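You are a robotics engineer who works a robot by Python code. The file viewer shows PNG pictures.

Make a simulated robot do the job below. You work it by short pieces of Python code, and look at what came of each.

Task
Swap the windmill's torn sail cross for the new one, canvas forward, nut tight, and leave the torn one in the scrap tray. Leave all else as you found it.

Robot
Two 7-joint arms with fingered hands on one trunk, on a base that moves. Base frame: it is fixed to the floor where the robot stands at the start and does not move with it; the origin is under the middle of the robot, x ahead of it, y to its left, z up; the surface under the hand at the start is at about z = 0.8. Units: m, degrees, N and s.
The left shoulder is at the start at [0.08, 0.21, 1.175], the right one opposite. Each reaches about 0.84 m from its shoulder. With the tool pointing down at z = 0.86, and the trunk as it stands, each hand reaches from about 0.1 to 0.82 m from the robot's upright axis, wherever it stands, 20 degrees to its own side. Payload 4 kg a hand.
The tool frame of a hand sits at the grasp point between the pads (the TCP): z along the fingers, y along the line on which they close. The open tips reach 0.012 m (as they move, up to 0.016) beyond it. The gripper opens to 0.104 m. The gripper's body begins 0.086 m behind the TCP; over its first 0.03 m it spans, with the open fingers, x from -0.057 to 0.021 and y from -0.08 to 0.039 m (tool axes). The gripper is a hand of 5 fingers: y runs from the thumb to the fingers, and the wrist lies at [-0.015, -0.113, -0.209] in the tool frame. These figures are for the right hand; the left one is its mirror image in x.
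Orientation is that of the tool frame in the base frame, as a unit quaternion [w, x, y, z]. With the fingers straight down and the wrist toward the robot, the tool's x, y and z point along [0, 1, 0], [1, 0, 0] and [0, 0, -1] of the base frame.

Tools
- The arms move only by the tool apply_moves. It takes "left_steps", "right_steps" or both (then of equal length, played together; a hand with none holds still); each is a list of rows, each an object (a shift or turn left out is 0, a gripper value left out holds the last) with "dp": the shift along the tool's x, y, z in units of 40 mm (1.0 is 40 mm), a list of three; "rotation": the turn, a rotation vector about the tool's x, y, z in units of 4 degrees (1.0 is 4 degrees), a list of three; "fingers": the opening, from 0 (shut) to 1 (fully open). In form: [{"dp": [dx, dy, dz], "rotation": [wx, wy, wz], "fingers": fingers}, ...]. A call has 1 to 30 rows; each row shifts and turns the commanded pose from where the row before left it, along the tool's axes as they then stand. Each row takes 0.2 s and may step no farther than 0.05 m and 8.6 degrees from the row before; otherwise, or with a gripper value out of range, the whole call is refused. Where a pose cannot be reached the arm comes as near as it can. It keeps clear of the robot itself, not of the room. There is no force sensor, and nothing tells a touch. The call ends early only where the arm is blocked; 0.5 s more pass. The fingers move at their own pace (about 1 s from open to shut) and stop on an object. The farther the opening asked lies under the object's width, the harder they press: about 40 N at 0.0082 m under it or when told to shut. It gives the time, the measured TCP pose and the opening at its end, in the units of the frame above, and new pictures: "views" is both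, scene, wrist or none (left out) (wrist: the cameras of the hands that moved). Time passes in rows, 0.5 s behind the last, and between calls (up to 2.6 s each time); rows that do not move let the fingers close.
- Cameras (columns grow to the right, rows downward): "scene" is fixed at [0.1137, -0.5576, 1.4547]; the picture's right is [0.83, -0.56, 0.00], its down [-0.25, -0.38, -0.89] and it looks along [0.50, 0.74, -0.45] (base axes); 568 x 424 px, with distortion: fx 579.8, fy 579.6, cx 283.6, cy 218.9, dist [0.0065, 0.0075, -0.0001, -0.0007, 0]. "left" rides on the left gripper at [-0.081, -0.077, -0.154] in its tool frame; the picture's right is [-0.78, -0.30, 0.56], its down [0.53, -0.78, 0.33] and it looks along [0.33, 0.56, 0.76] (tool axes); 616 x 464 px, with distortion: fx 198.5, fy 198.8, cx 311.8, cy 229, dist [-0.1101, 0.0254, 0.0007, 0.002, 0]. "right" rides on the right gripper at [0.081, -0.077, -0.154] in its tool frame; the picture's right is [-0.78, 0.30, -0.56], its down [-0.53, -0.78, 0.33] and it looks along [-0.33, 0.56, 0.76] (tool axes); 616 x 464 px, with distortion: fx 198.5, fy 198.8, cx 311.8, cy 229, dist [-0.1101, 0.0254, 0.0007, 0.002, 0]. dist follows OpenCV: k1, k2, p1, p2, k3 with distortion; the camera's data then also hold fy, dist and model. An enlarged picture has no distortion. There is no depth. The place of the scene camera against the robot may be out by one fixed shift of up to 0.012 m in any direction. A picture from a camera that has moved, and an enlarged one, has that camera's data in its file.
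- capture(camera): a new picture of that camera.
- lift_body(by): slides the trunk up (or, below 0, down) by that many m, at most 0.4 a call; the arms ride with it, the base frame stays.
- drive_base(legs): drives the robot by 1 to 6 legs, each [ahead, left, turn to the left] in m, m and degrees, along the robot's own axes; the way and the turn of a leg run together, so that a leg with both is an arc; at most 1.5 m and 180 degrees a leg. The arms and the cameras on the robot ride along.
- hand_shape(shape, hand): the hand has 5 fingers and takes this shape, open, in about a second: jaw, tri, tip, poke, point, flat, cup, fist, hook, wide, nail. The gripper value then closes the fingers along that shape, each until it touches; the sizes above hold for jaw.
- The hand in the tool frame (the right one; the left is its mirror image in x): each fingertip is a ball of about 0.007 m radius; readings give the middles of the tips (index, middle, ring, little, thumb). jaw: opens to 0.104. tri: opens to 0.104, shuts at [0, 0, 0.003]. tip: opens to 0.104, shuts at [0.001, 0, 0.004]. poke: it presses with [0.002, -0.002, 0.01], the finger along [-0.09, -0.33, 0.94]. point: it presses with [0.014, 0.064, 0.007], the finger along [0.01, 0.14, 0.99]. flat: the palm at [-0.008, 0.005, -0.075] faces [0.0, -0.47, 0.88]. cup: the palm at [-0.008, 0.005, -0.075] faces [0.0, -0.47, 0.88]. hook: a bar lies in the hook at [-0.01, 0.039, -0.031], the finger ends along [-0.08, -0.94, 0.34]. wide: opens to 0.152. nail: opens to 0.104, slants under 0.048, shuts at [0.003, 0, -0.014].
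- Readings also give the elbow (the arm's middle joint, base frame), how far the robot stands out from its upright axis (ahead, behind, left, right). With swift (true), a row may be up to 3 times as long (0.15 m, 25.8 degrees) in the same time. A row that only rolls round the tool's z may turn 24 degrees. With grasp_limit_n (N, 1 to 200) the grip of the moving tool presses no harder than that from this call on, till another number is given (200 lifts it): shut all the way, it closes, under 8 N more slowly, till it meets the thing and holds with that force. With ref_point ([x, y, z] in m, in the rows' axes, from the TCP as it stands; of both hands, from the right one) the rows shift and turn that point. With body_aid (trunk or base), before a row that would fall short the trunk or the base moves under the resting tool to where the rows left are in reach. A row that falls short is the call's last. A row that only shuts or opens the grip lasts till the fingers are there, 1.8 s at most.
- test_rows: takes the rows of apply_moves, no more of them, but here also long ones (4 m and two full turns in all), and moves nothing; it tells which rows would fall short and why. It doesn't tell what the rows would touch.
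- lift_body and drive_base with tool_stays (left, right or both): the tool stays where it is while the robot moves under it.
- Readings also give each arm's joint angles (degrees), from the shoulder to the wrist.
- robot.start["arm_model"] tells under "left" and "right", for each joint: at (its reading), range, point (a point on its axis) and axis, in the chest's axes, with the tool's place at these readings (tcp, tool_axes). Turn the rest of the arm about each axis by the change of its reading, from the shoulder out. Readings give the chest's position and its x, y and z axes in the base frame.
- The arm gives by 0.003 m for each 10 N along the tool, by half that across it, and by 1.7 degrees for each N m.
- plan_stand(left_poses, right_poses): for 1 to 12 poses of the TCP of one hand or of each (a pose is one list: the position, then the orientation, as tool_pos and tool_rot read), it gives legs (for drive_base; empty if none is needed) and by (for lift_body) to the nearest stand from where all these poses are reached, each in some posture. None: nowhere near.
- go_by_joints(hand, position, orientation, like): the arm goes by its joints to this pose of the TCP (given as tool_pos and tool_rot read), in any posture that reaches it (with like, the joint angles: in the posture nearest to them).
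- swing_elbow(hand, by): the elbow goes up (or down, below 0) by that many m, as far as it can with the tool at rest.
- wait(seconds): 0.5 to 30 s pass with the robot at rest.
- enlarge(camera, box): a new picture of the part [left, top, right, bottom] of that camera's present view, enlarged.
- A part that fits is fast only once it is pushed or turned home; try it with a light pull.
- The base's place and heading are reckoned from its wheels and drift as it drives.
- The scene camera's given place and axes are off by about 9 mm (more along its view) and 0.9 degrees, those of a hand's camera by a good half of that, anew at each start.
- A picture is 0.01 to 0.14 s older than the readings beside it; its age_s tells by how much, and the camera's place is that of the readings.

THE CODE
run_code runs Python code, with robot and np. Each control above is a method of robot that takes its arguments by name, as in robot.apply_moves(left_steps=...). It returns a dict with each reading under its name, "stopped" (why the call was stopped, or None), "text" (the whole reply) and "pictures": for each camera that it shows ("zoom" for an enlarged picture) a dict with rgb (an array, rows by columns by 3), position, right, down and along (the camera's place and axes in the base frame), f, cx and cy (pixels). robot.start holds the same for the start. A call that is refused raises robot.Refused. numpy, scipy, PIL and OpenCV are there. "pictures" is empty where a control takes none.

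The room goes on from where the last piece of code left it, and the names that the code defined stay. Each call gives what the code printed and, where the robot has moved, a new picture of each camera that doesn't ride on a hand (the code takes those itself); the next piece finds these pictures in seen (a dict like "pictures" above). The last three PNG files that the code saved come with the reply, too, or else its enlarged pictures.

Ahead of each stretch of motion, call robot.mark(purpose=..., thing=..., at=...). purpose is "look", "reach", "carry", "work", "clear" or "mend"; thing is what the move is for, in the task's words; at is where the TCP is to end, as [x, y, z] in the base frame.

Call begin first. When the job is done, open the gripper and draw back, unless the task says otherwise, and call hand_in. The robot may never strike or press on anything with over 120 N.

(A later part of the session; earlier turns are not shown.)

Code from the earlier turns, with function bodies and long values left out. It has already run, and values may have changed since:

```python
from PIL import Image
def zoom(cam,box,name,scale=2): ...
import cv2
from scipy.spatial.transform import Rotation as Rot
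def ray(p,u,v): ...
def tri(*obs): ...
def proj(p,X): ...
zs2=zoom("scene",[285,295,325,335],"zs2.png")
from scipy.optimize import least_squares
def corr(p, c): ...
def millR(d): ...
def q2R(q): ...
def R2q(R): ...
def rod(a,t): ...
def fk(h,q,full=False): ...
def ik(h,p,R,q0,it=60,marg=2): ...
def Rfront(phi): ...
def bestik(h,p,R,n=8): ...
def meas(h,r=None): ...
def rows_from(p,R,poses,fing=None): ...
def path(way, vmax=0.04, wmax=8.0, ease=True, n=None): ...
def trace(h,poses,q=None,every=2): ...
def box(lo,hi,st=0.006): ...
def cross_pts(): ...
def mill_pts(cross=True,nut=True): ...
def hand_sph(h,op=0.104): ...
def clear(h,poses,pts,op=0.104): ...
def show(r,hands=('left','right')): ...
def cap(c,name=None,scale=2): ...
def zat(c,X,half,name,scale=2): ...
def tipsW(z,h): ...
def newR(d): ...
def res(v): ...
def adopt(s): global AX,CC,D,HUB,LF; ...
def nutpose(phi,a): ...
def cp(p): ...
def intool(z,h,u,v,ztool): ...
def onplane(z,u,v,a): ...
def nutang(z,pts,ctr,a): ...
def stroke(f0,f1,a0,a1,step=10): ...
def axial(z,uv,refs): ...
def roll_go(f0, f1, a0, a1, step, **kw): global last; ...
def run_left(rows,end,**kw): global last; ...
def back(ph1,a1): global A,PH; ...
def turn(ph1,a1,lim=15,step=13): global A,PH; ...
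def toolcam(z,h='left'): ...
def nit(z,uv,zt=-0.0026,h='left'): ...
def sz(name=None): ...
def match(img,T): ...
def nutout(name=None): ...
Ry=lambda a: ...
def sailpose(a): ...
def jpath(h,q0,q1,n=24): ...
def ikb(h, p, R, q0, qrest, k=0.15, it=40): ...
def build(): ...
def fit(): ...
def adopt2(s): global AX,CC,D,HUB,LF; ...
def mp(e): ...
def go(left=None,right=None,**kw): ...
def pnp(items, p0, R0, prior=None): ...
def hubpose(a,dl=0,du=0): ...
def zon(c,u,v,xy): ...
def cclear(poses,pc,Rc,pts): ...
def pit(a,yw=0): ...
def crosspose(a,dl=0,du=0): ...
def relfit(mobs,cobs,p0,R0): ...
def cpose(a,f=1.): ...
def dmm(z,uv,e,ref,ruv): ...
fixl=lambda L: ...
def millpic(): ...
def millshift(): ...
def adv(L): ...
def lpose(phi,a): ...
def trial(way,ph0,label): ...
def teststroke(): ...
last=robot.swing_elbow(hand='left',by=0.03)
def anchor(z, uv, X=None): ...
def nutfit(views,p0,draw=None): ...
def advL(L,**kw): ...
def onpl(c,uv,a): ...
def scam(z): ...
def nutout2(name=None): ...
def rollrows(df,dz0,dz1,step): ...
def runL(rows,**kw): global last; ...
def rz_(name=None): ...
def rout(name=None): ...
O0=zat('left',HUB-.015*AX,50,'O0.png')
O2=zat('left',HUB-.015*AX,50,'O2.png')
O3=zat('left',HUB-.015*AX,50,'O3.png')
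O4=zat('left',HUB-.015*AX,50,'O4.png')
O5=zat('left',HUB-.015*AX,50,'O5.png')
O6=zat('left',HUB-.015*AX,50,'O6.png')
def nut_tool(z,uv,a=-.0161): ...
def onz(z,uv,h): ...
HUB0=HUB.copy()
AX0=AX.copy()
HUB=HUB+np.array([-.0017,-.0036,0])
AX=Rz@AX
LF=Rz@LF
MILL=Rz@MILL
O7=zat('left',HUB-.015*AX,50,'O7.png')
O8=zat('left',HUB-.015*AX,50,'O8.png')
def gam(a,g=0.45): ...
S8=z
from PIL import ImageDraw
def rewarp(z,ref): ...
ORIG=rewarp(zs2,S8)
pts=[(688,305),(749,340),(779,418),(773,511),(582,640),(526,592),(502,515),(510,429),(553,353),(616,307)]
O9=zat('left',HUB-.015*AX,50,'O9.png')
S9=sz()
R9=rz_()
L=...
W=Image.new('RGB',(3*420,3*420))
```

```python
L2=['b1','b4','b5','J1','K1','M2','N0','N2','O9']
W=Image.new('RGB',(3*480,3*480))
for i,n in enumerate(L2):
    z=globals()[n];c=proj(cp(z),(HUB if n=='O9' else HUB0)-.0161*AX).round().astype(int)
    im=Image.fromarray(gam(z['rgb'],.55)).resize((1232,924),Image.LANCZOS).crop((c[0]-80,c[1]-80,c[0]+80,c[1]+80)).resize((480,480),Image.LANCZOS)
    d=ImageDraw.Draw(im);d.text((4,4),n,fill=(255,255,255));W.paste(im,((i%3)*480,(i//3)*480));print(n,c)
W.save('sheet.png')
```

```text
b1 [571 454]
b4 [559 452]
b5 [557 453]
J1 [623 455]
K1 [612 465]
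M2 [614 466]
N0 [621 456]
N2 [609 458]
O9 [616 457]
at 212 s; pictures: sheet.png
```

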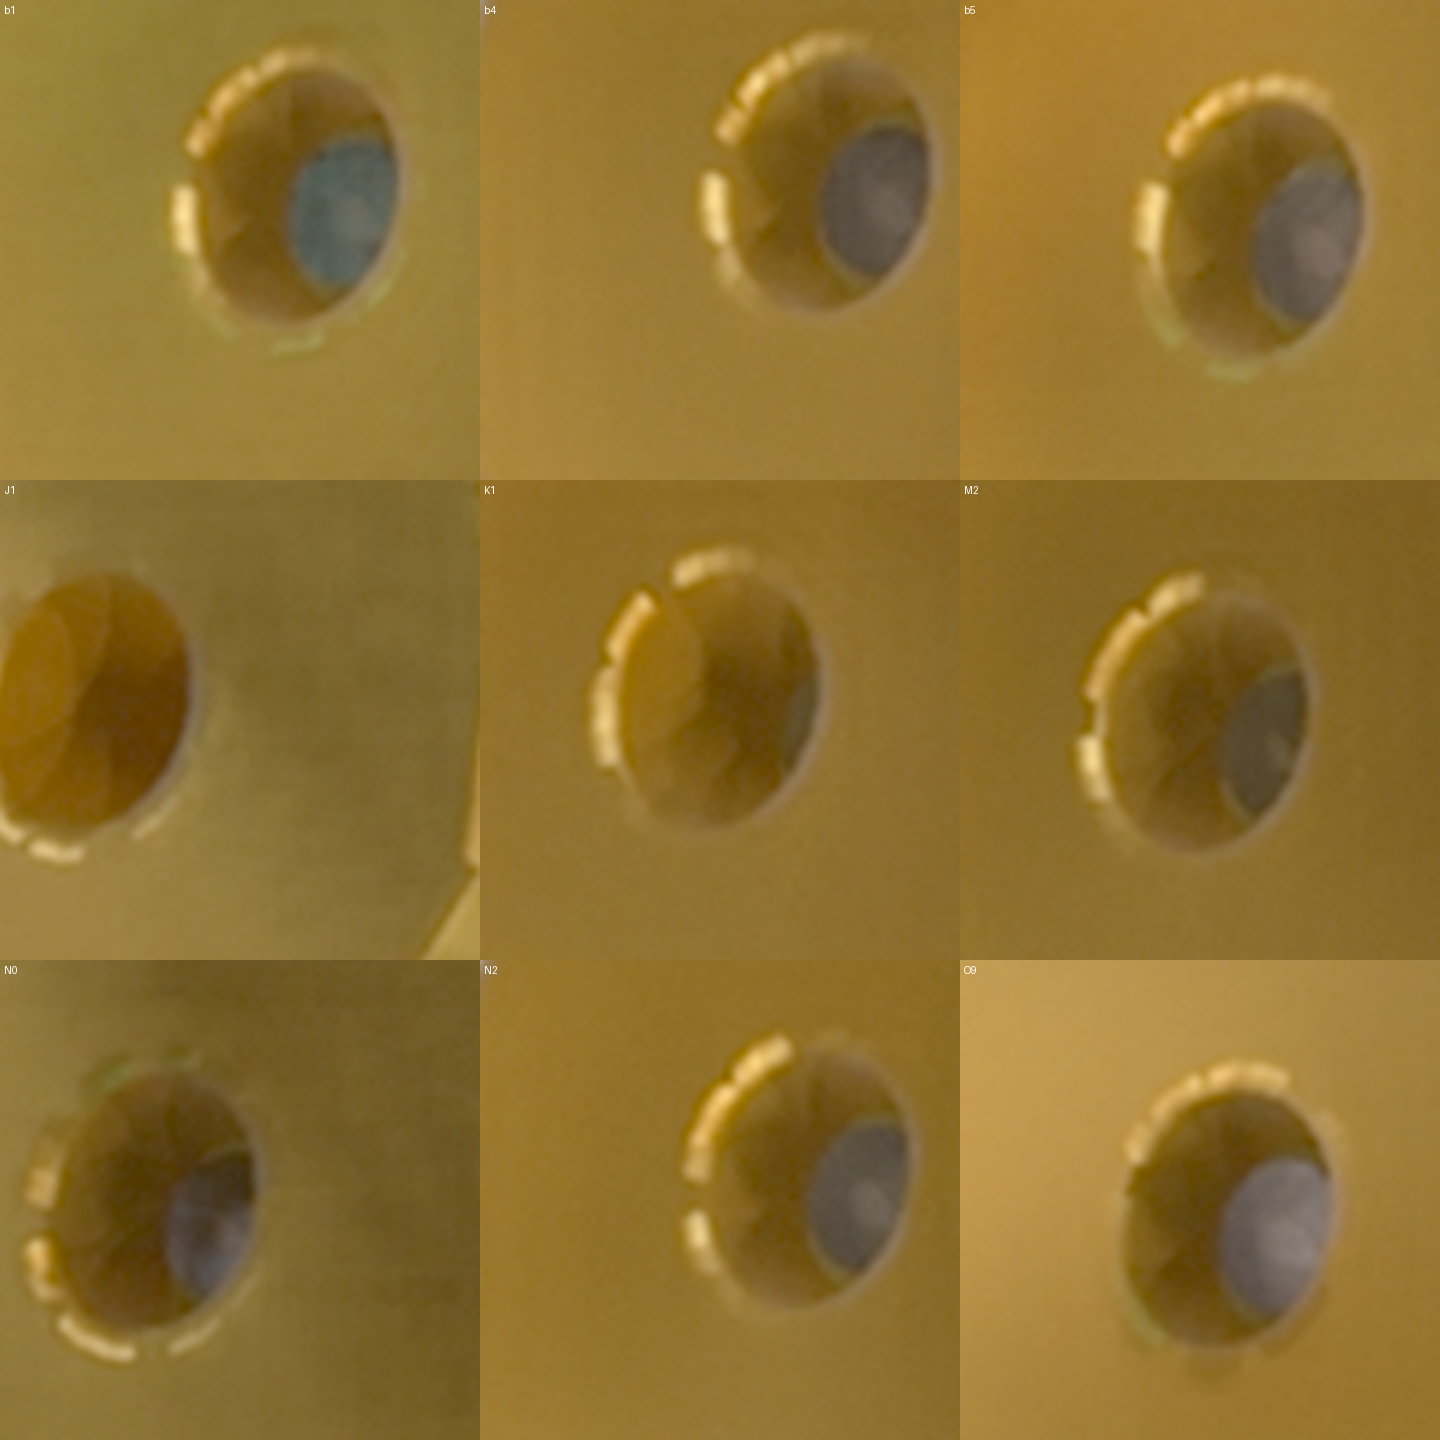

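```python
def depth(z,uvL,uvR,ax):
    c=cp(z);p,R=z['tool']['left'] if 'tool' in z else (None,None)
    H=HUB if ax is AX else HUB0
    def hit(uv):
        o,d=ray(c,*uv);return o+d*((H-.0161*ax-o)@ax)/(d@ax),d
    P1,d1=hit(uvR);P2,d2=hit(uvL);t=d2/(d2@ax)-ax;n=np.linalg.norm(t)
    return round(((.0058-(P2-P1)@t/n)/n)*1000,2),round(np.degrees(np.arctan(n)),1)
# sheet 1 (420 px tiles, centre 210, scale 3)
D1={'O0':(200,235,305,195),'O2':(627-420,235,738-420,200),'O3':(1047-840,238,1153-840,205),'O4':(218,665-420,320,632-420),'O5':(640-420,650-420,738-420,618-420),'O6':(1034-840,655-420,1148-840,615-420),'O7':(202,1080-840,323,1040-840),'O8':(622-420,1078-840,742-420,1040-840),'O9':(1040-840,1078-840,1155-840,1040-840)}
for n,z,c in L:
    a,b,cc,d=D1[n];f=lambda x,y:(c[0]+(x-210)/3,c[1]+(y-210)/3)
    print(n,depth(z,f(a,(b+d)/2),f(cc,(b+d)/2),AX if n in('O5','O6','O7','O8','O9','O4') else AX0))
D2={'b1':((571,454),290,402,200),'b4':((559,452),820-480,933-480,190),'b5':((557,453),1253-960,1366-960,230),'M2':((614,466),1222-960,1310-960,730-480),'N0':((621,456),166,259,1215-960),'N2':((609,458),808-480,912-480,1185-960),'O9':((616,457),1219-960,1335-960,1225-960)}
for n,(c,a,b,y) in D2.items():
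    f=lambda x,y:(c[0]+(x-240)/3,c[1]+(y-240)/3)
    print(n,depth(globals()[n],f(a,y),f(b,y),AX if n=='O9' else AX0))
```

```text
O0 (np.float64(3.55), np.float64(36.2))
O2 (np.float64(3.14), np.float64(37.2))
O3 (np.float64(3.19), np.float64(37.8))
O4 (np.float64(3.01), np.float64(39.6))
O5 (np.float64(3.27), np.float64(39.0))
O6 (np.float64(3.29), np.float64(36.4))
O7 (np.float64(2.87), np.float64(36.5))
O8 (np.float64(2.89), np.float64(36.9))
O9 (np.float64(3.06), np.float64(37.0))
b1 (np.float64(3.14), np.float64(36.5))
b4 (np.float64(3.17), np.float64(36.6))
b5 (np.float64(3.08), np.float64(36.8))
M2 (np.float64(4.13), np.float64(36.7))
N0 (np.float64(4.07), np.float64(35.8))
N2 (np.float64(3.43), np.float64(37.0))
O9 (np.float64(3.01), np.float64(37.0))
at 212 s; pictures: none, as the robot has not moved
```

```python
robot.mark(purpose='work',thing='nut',at=[round(float(x),4) for x in meas('left')[0]-.0013*AX])
runL([{'dp':[0,0,-1.3/40]}])
print(millshift())
S10=sz();Image.fromarray(gam(S10['big'])).save('s_g.png')
R10=rz_();Image.fromarray(gam(R10['big'])).save('r_g.png')
def sh(A,B,box):
    x0,y0,x1,y1=box;g=lambda a:cv2.cvtColor(gam(a),cv2.COLOR_RGB2GRAY)
    m=cv2.matchTemplate(g(B)[max(0,y0-40):y1+40,x0-40:x1+40],g(A)[y0:y1,x0:x1],cv2.TM_CCOEFF_NORMED);_,q,_,l=cv2.minMaxLoc(m);return (l[0]-40,l[1]-min(40,y0)),round(q,2)
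print('hole',sh(S9['big'],S10['big'],(460,440,560,580)),'hub',sh(S9['big'],S10['big'],(820,220,1000,480)),'body',sh(S9['big'],S10['big'],(930,10,1080,170)),'thumb',sh(S9['big'],S10['big'],(200,120,380,290)))
```

```text
t 212.9 tcp [-12.6   1.4   1.8] axis pt [0.9 0.9] phi 154.5 w 0.0159 q [  12   73 -101  111   13  -82  -60] chest z 1.1841 None []
   tips [[-10.4, 17.3, 4.6], [9.9, 15.0, 4.2], [0.7, -15.2, 3.2]]
(array([0.34, 1.01]), 0.86)
hole ((0, 0), 1.0) hub ((0, 0), 1.0) body ((0, 0), 1.0) thumb ((-2, 6), 0.99)
at 213 s; pictures: scene, s_g.png, r_g.png
```

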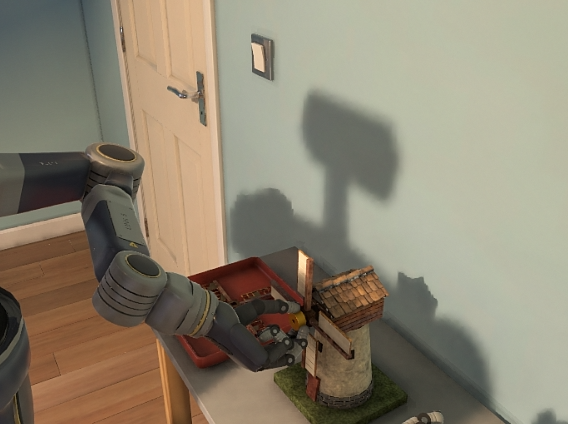

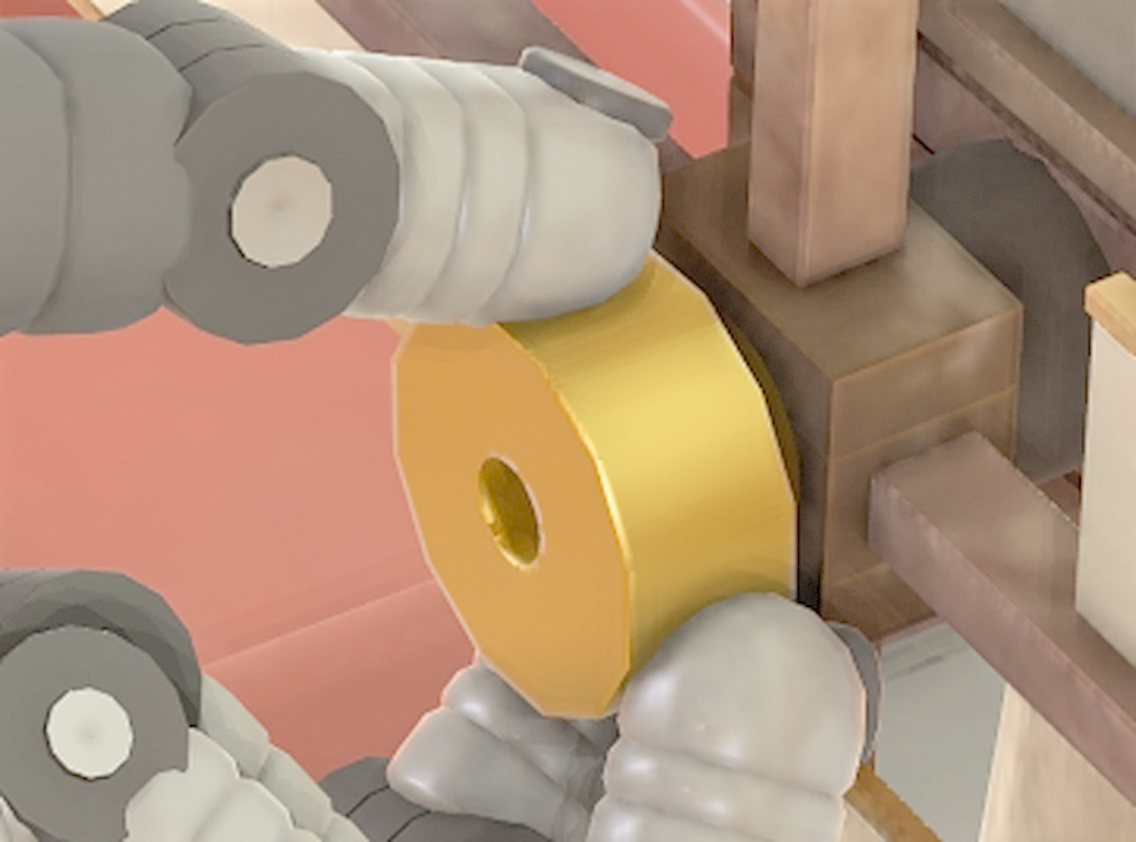

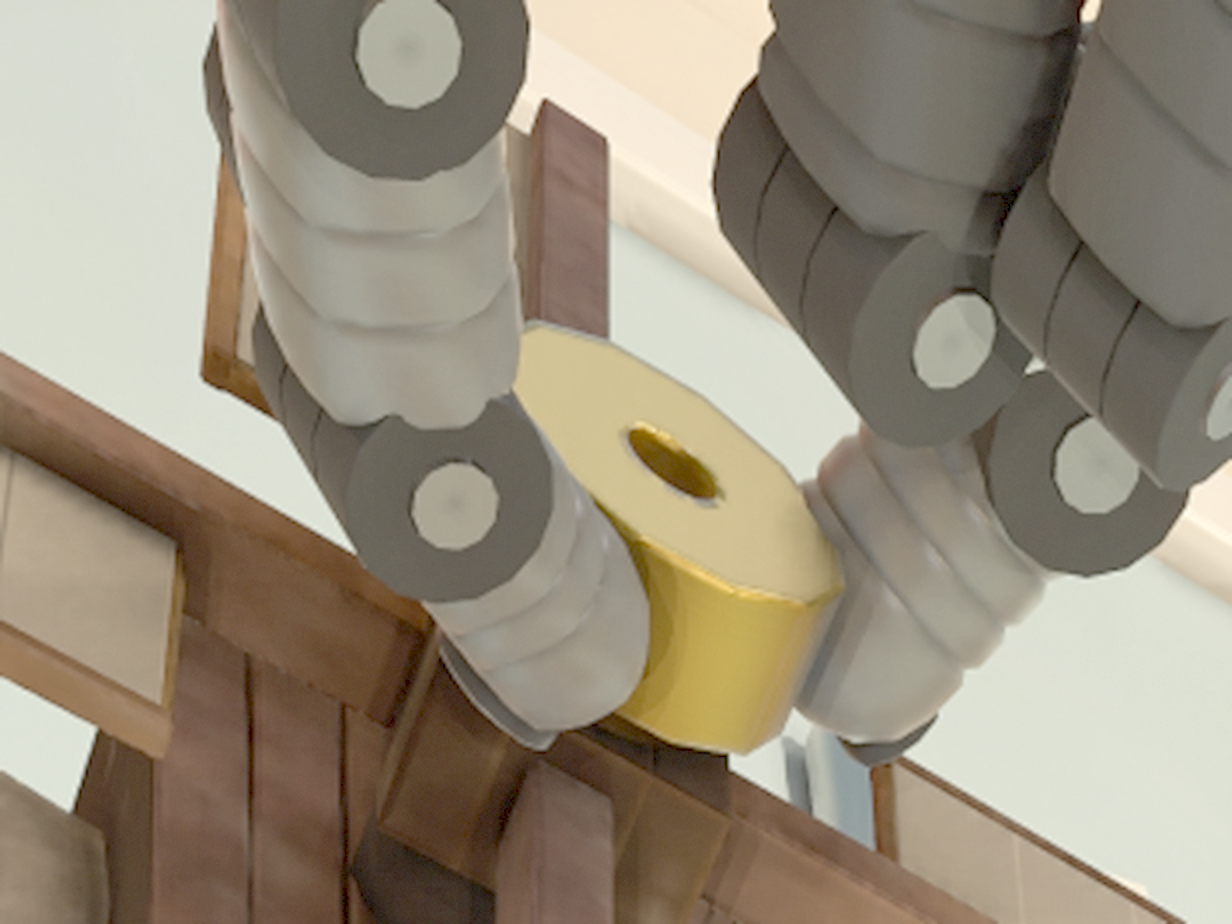

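```python
runL(rollrows(40,0,0,8))
O11=zat('left',HUB-.015*AX,50,'O11.png')
print(millshift())
S11=sz();Image.fromarray(gam(S11['big'])).save('s_g.png')
R11=rz_();Image.fromarray(gam(R11['big'])).save('r_g.png')
print('hole',sh(S9['big'],S11['big'],(470,450,550,575)),'hub',sh(S9['big'],S11['big'],(840,240,1000,480)),'body',sh(S9['big'],S11['big'],(930,10,1080,170)))
```

```text
t 214.4 tcp [-12.2   0.6  -0.9] axis pt [ 0.8 -1.8] phi 194.7 w 0.0099 q [  -6   81 -105   98   31 -102  -82] chest z 1.1856 None []
   tips [[-8.5, 13.6, 3.6], [9.2, 8.7, 1.9], [7.9, 4.1, -3.4]]
(array([-2.18, -2.35]), 0.78)
hole ((34, -3), 0.61) hub ((-40, 40), 0.05) body ((40, -10), 0.63)
at 214 s; pictures: scene, O11.png, s_g.png, r_g.png
```

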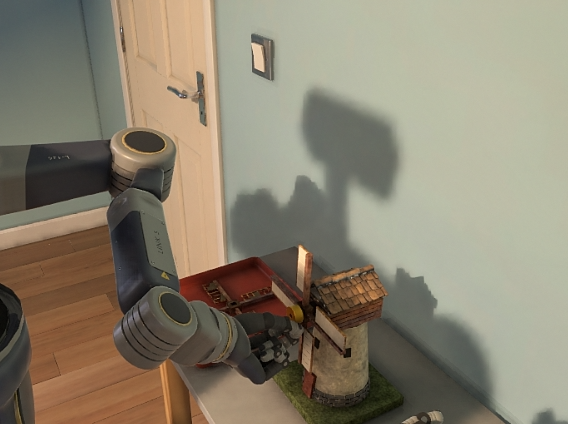

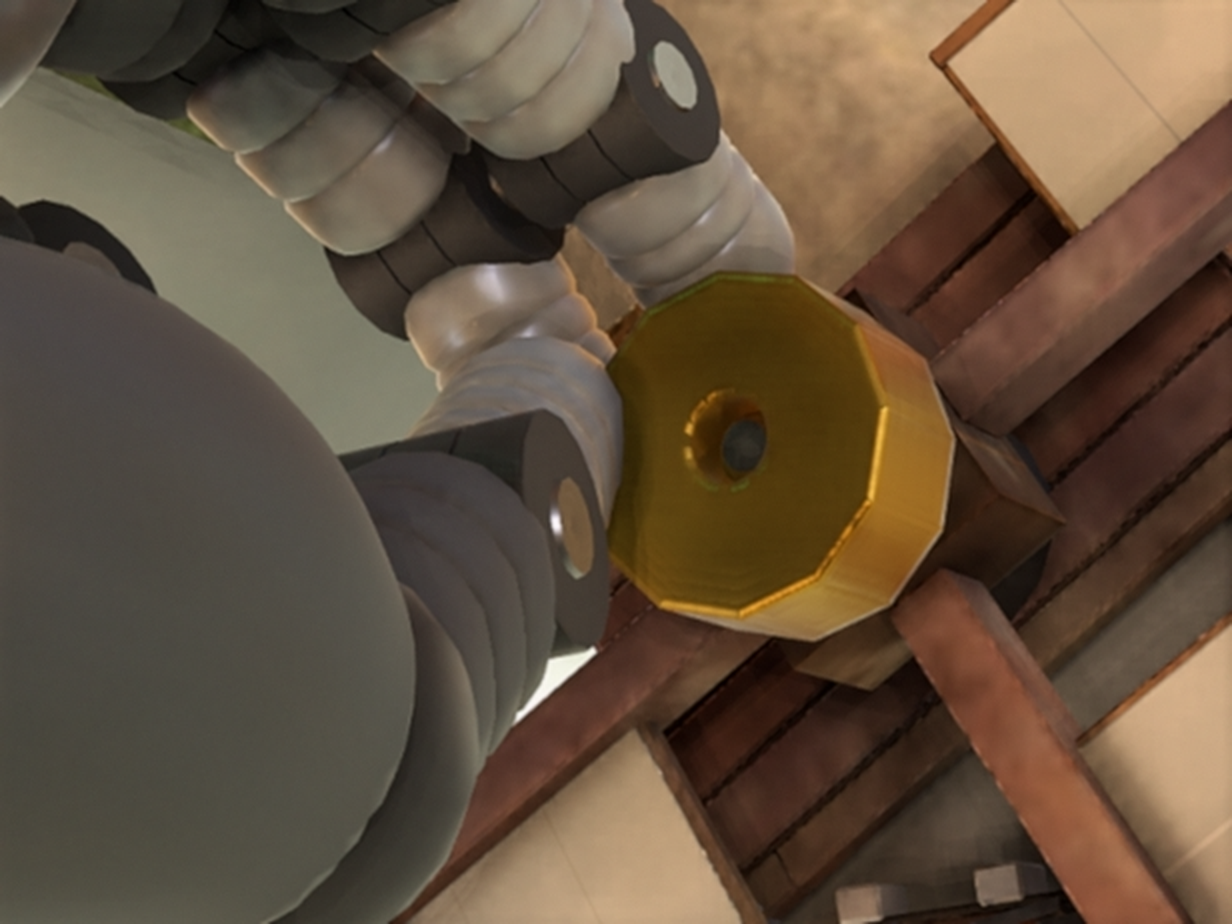

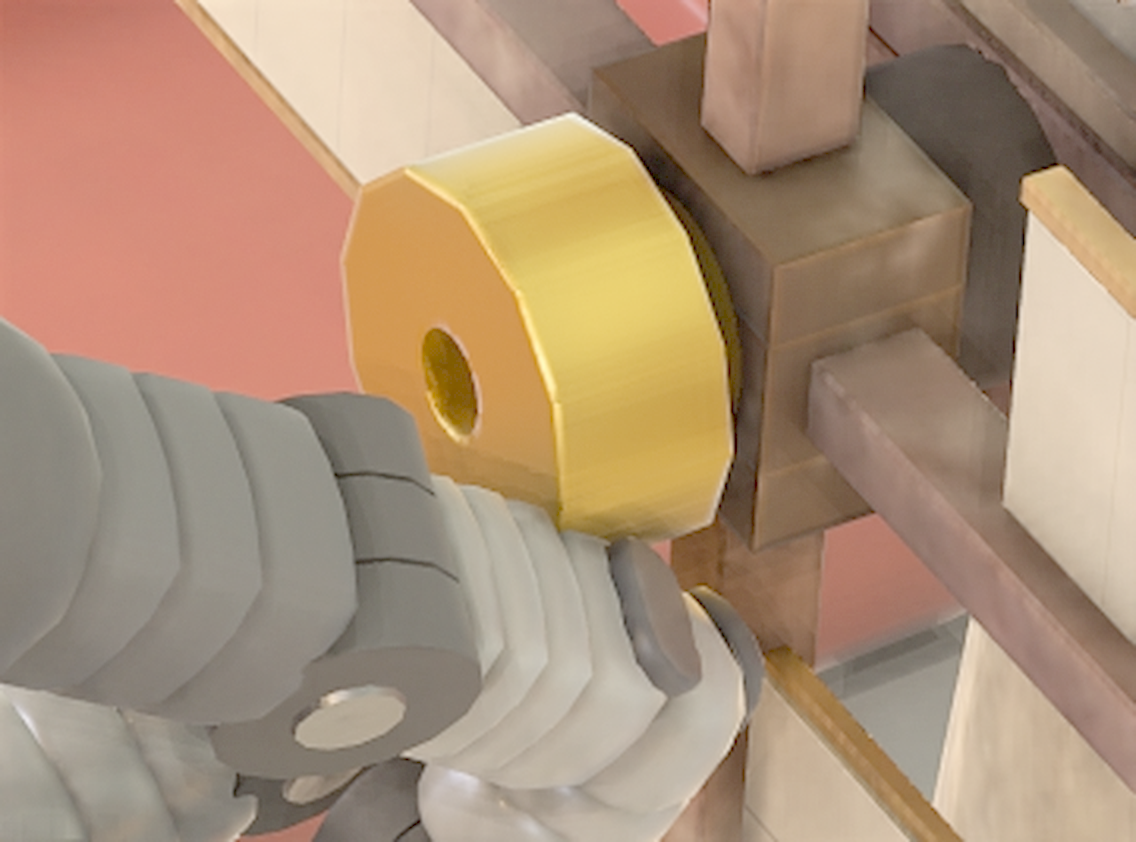

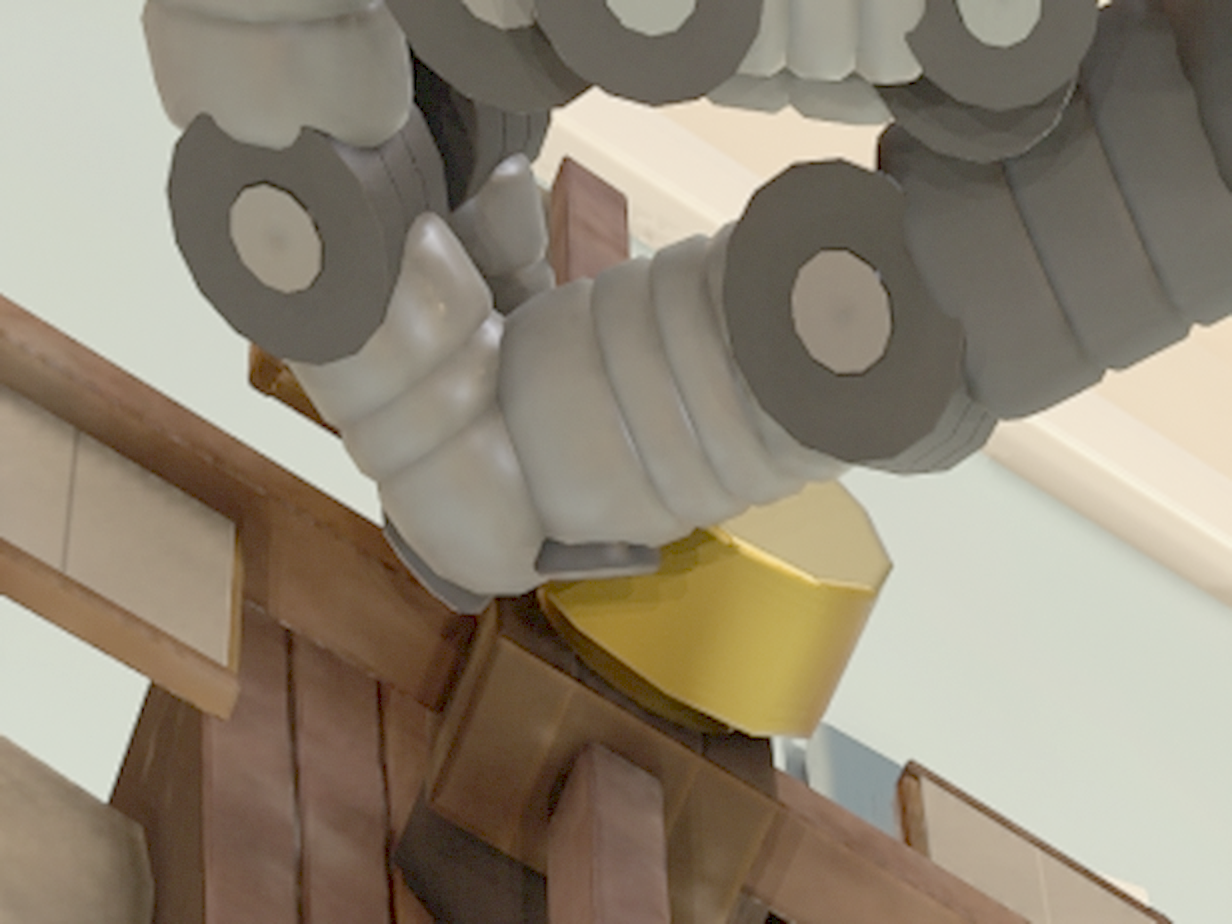

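```python
pts=[(716,273),(795,276),(858,321),(884,407),(872,502),(821,577),(741,615),(662,607),(610,552),(611,369),(650,308)]
print('O11',nutang(O11,pts,(729,438),-.0161),nut_tool(O11,(729,438)))
pts=[(668,295),(733,327),(766,401),(763,494),(724,578),(582,636),(520,592),(490,518),(495,431),(534,355),(597,305)]
print('O9',nutang(O9,pts,(626,463),-.0161),nut_tool(O9,(626,463)))
Z=robot.enlarge(camera='scene',box=[262,240,422,424])['pictures']['zoom']
Image.fromarray(Z['rgb']).resize((Z['rgb'].shape[1]*2,Z['rgb'].shape[0]*2),Image.LANCZOS).save('mill2.png')
print((np.array(last['left_fingertips'])*1000).round(1))
```

```text
O11 (array([8.3, 5.8]), np.float64(2.4), np.float64(13.29)) [-9.2 -4.5 -3.9]
O9 (array([1. , 0.5]), np.float64(12.7), np.float64(13.41)) [-0.2  1.5 -3.8]
[[ -8.5  13.6   3.6]
 [  9.2   8.7   1.9]
 [ 25.9  -3.6 -65.4]
 [ 36.9  -5.6 -70.1]
 [  7.9   4.1  -3.4]]
at 214 s; pictures: mill2.png
```

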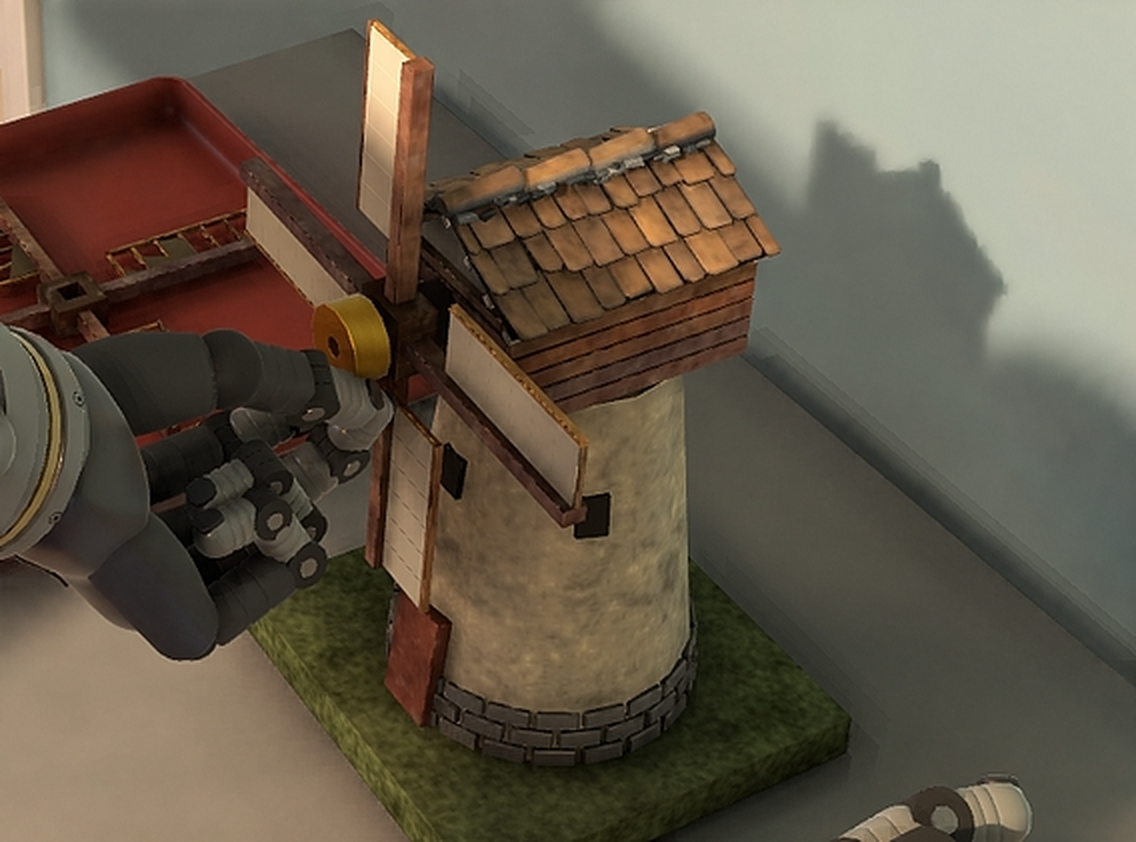

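```python
ZM=dict(Z);ZM['cam']='scene';ZM['scale']=2;cM=scam(ZM)
def hitp(c,uv,n,p0):
    o,d=ray(c,*uv);return o+d*((p0-o)@n)/(d@n)
ez=np.array([0,0,1.])
F=[((866,740),(848,752),ez,np.array([0,0,.8])),((867,707),(850,717),ez,np.array([0,0,.814])),((448,742),(425,725),ez,np.array([0,0,.814])),
   ((712,130),(715,125),LF,HUB),((785,255),(780,250),LF,HUB-.042*LF),((537,357),(522,341),LF,HUB-.042*LF),((753,347),(747,347),LF,HUB-.036*LF),((607,525),(592,516),LF,HUB-.04*LF),((575,772),(552,767),ez,np.array([0,0,.814]))]
P3=[hitp(cM,a,n,p) for a,b,n,p in F]
for X in P3: print((MILL.T@(X-HUB)*1000).round(0))
XN=HUB-.0161*AX
cS=scam(S11);cR9=cp(R9);cR=cp(R11)
XC=hitp(cR9,(540,762),AX,HUB+.002*AX);XB=hitp(cR9,(181,617),AX,HUB+.025*AX)
offS=np.array([509,511])-proj(cS,XN)
def T(v,X): return HUB+v[:3]+Rot.from_rotvec(v[3:]).apply(X-HUB)
def res(v):
    r=[]
    for X,(a,b,n,p) in zip(P3,F): r+=list((proj(cM,T(v,X))-b)/2.5)
    r+=list((proj(cS,T(v,XN))+offS-[451,383])/3)
    r+=list((proj(cR,T(v,XC))-[597,744])/5);r+=list((proj(cR,T(v,XB))-[245,600])/5)
    r+=list((proj(cp(O11),T(v,XN))-[729,438])/12)
    return np.array(r)
s=least_squares(res,np.zeros(6),loss='soft_l1',x_scale=.01);vv=s.x
print('shift',(MILL.T@vv[:3]*1000).round(1),'rot (roll,pitch,yaw)',np.degrees(MILL.T@vv[3:]).round(2),s.fun.round(1))
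c0=MILL.T@(P3[0]-HUB);w=abs(c0[1])
for cc in ([c0[0],-w],[c0[0],w],[c0[0]-2*w,w],[c0[0]-2*w,-w]):
    X=HUB+MILL@np.array([cc[0],cc[1],c0[2]]);print(np.round(cc,3),((T(vv,X)-X)*1000).round(1))
```

```text
[ 149.  -76. -175.]
[ 149.  -74. -161.]
[  20.  -11. -161.]
[124.   0.  39.]
[120. -42.  17.]
[ 23. -42.  17.]
[116. -36. -21.]
[ 57. -40. -64.]
[  47.  -44. -161.]
shift [-1.   4.4  6.3] rot (roll,pitch,yaw) [ 0.14  1.78 -2.48] [-0.1 -0.5 -0.1  0.   0.1  1.8 -0.1  0.   0.5  0.9  1.  -1.  -0.2 -0.9 -0.3 -0.2 -0.4 -0.6 -0.4 -0.1  0.2 -0.8 -4.   2.7 -2.5  3. ]
[ 0.149 -0.076] [-10.   -1.2   1.6]
[0.149 0.076] [-3.4 -1.5  1.9]
[-0.003  0.076] [-3.   5.1  6.6]
[-0.003 -0.076] [-9.6  5.4  6.3]
at 214 s; pictures: none, as the robot has not moved
```

```python
p,R=meas('left')
steps=[(-1.8,0,-1.6),(-1.9,0,-1.7),(-1.9,0,-1.7),(-1.7,0,-1.6),(-1.2,-1,-1.8),(-3,-2,-2.2),(-9,-1,-1),(-10,0,0)]
rows=[{'dp':list(R.T@(MILL@np.array(d))/40)} for d in steps]
end=p+MILL@np.sum(steps,0)*.001
t=robot.test_rows(left_steps=rows)['text'];print(t[:200])
if t.startswith('every'):
    robot.mark(purpose='mend',thing='windmill',at=[round(float(x),4) for x in end])
    runL(rows)
    O12=zat('left',HUB-.022*AX,55,'O12.png')
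    S12=sz();Image.fromarray(gam(S12['big'])).save('s_g.png')
    Z3=dict(robot.enlarge(camera='scene',box=[262,240,422,424])['pictures']['zoom'])
    Image.fromarray(Z3['rgb']).resize((Z3['rgb'].shape[1]*2,Z3['rgb'].shape[0]*2),Image.LANCZOS).save('mill3.png')
    R12=rz_()
```

```text
every row is in reach
left fingertips at the last pose, as now bent (base frame): [[0.46, -0.034, 0.952], [0.458, -0.052, 0.953], [0.39, -0.07, 0.961], [0.385, -0.081, 0.959], [0.452, -0.052, 0.958]]
t 217.2 tcp [-45.9  -1.5 -11.2] axis pt [ -1.3 -12.1] phi 194.5 w 0.0002 q [  -9   79 -106  100   30 -107  -78] chest z 1.1865 None []
   tips [[-7.4, -2.9, 0.1], [11.6, 6.0, 3.8], [1.7, 5.8, -1.3]]
at 217 s; pictures: scene, O12.png, s_g.png, mill3.png
```

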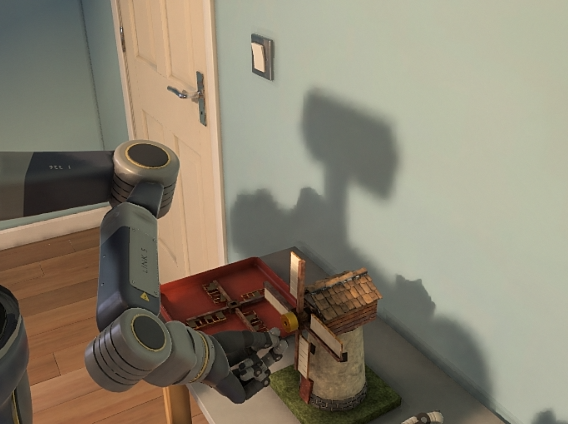

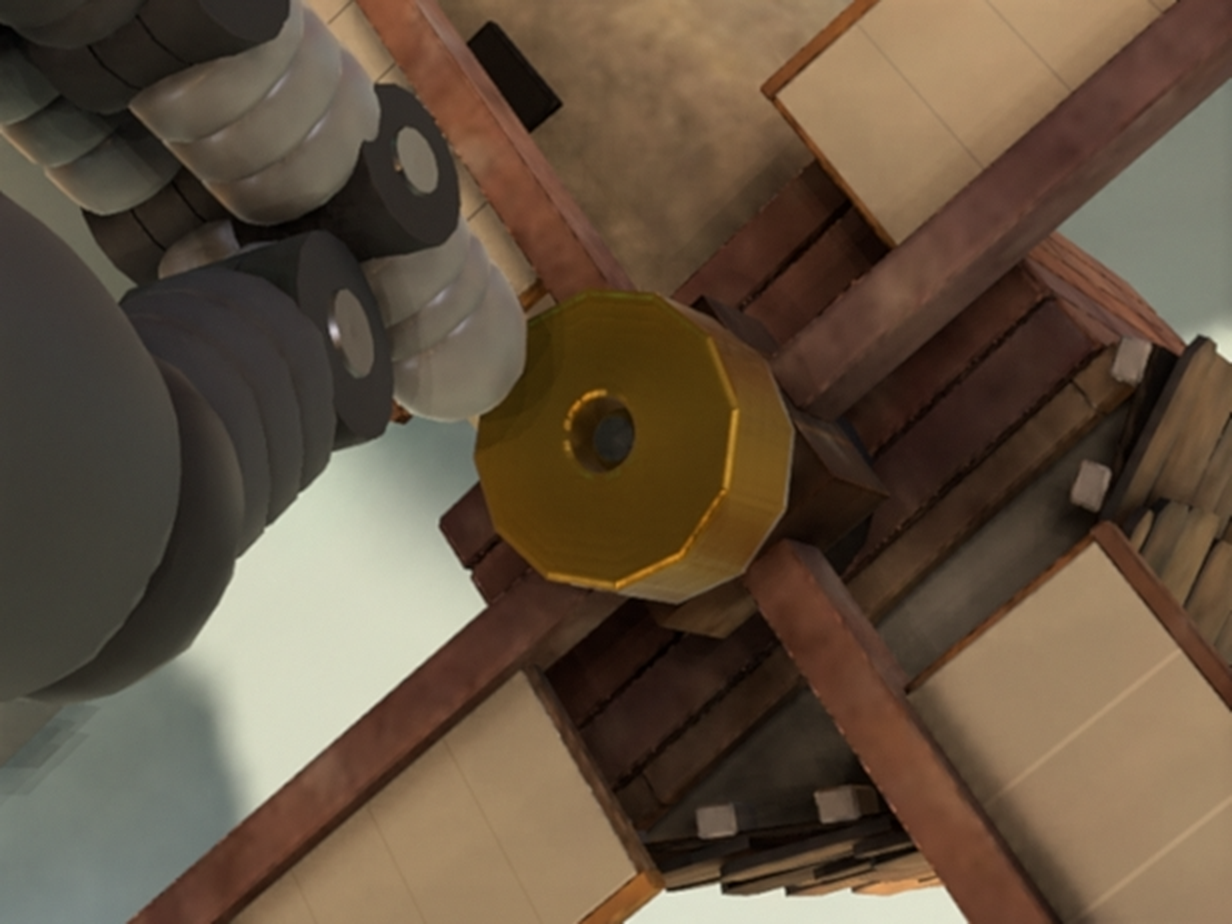

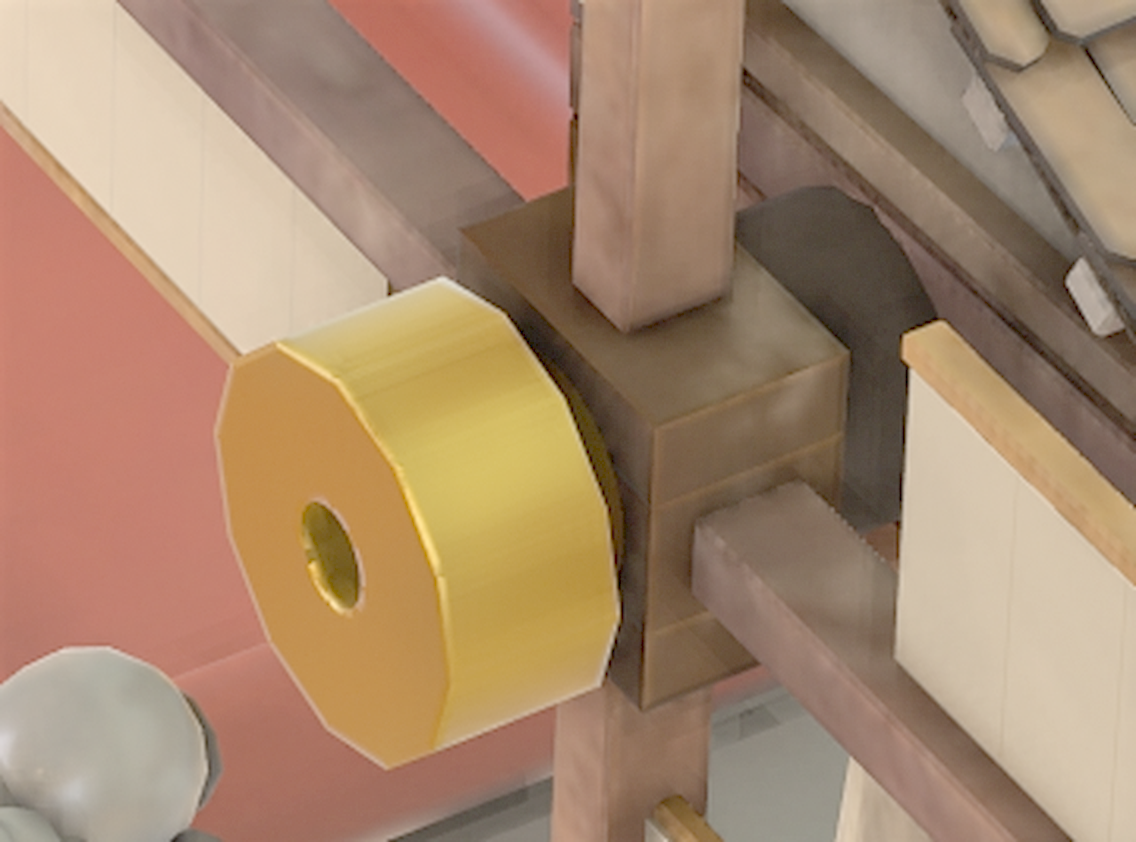

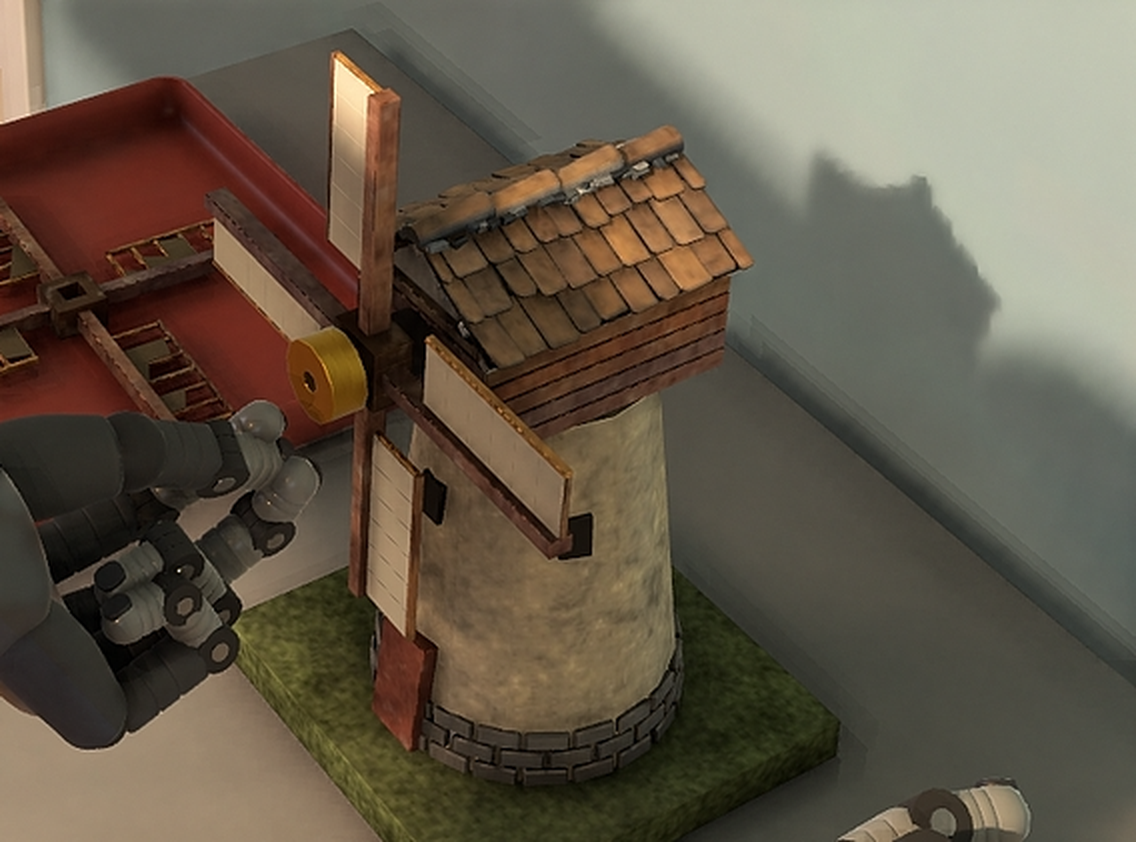

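```python
B3=[(838,755),(839,721),(416,752),(683,140),(752,266),(500,372),(723,361),(574,537),(545,785)]
def Tp(v,X): return HUB+np.array([v[0],v[1],0])+Rot.from_rotvec([0,0,v[2]]).apply(X-HUB)
def res(v):
    r=[]
    for X,b in zip(P3,B3): r+=list((proj(cM,Tp(v,X))-b)/2.5)
    r+=list((proj(cS,Tp(v,XN))+offS-[332,555])/2)
    return np.array(r)
s=least_squares(res,np.zeros(3),loss='soft_l1',x_scale=.01);v3=s.x
print('shift',(MILL.T@np.r_[v3[:2],0]*1000).round(1),'yaw',np.degrees(v3[2]).round(2),s.fun.round(1))
print('nut by left cam',(onplane(O12,601,433,-.0161+(MILL.T@np.r_[v3[:2],0])[0])*1000).round(1))
Image.fromarray(gam(R12['big'])).save('r_g.png')
zr=zat('right',Tp(v3,XN)+.005*AX,24,'r2_.png');Image.fromarray(gam(zr['rgb'],.4)).resize((1232,924),Image.LANCZOS).save('r_g.png')
c=(601,433);im=Image.fromarray(gam(O12['rgb'],.55)).resize((1232,924),Image.LANCZOS).crop((c[0]-70,c[1]-70,c[0]+70,c[1]+70)).resize((840,840),Image.LANCZOS);im.save('hole.png')
```

```text
shift [-11.5   2.    0. ] yaw -0.73 [ 0.3 -0.2  0.2  0.2  0.2  0.3  0.2 -0.   1.1  0.2  0.3 -1.8  0.2 -1.   0.2 -0.2 -0.7 -0.3 -0.3  0.2]
nut by left cam [1.8 0.1]
at 217 s; pictures: r2_.png, r_g.png, hole.png
```

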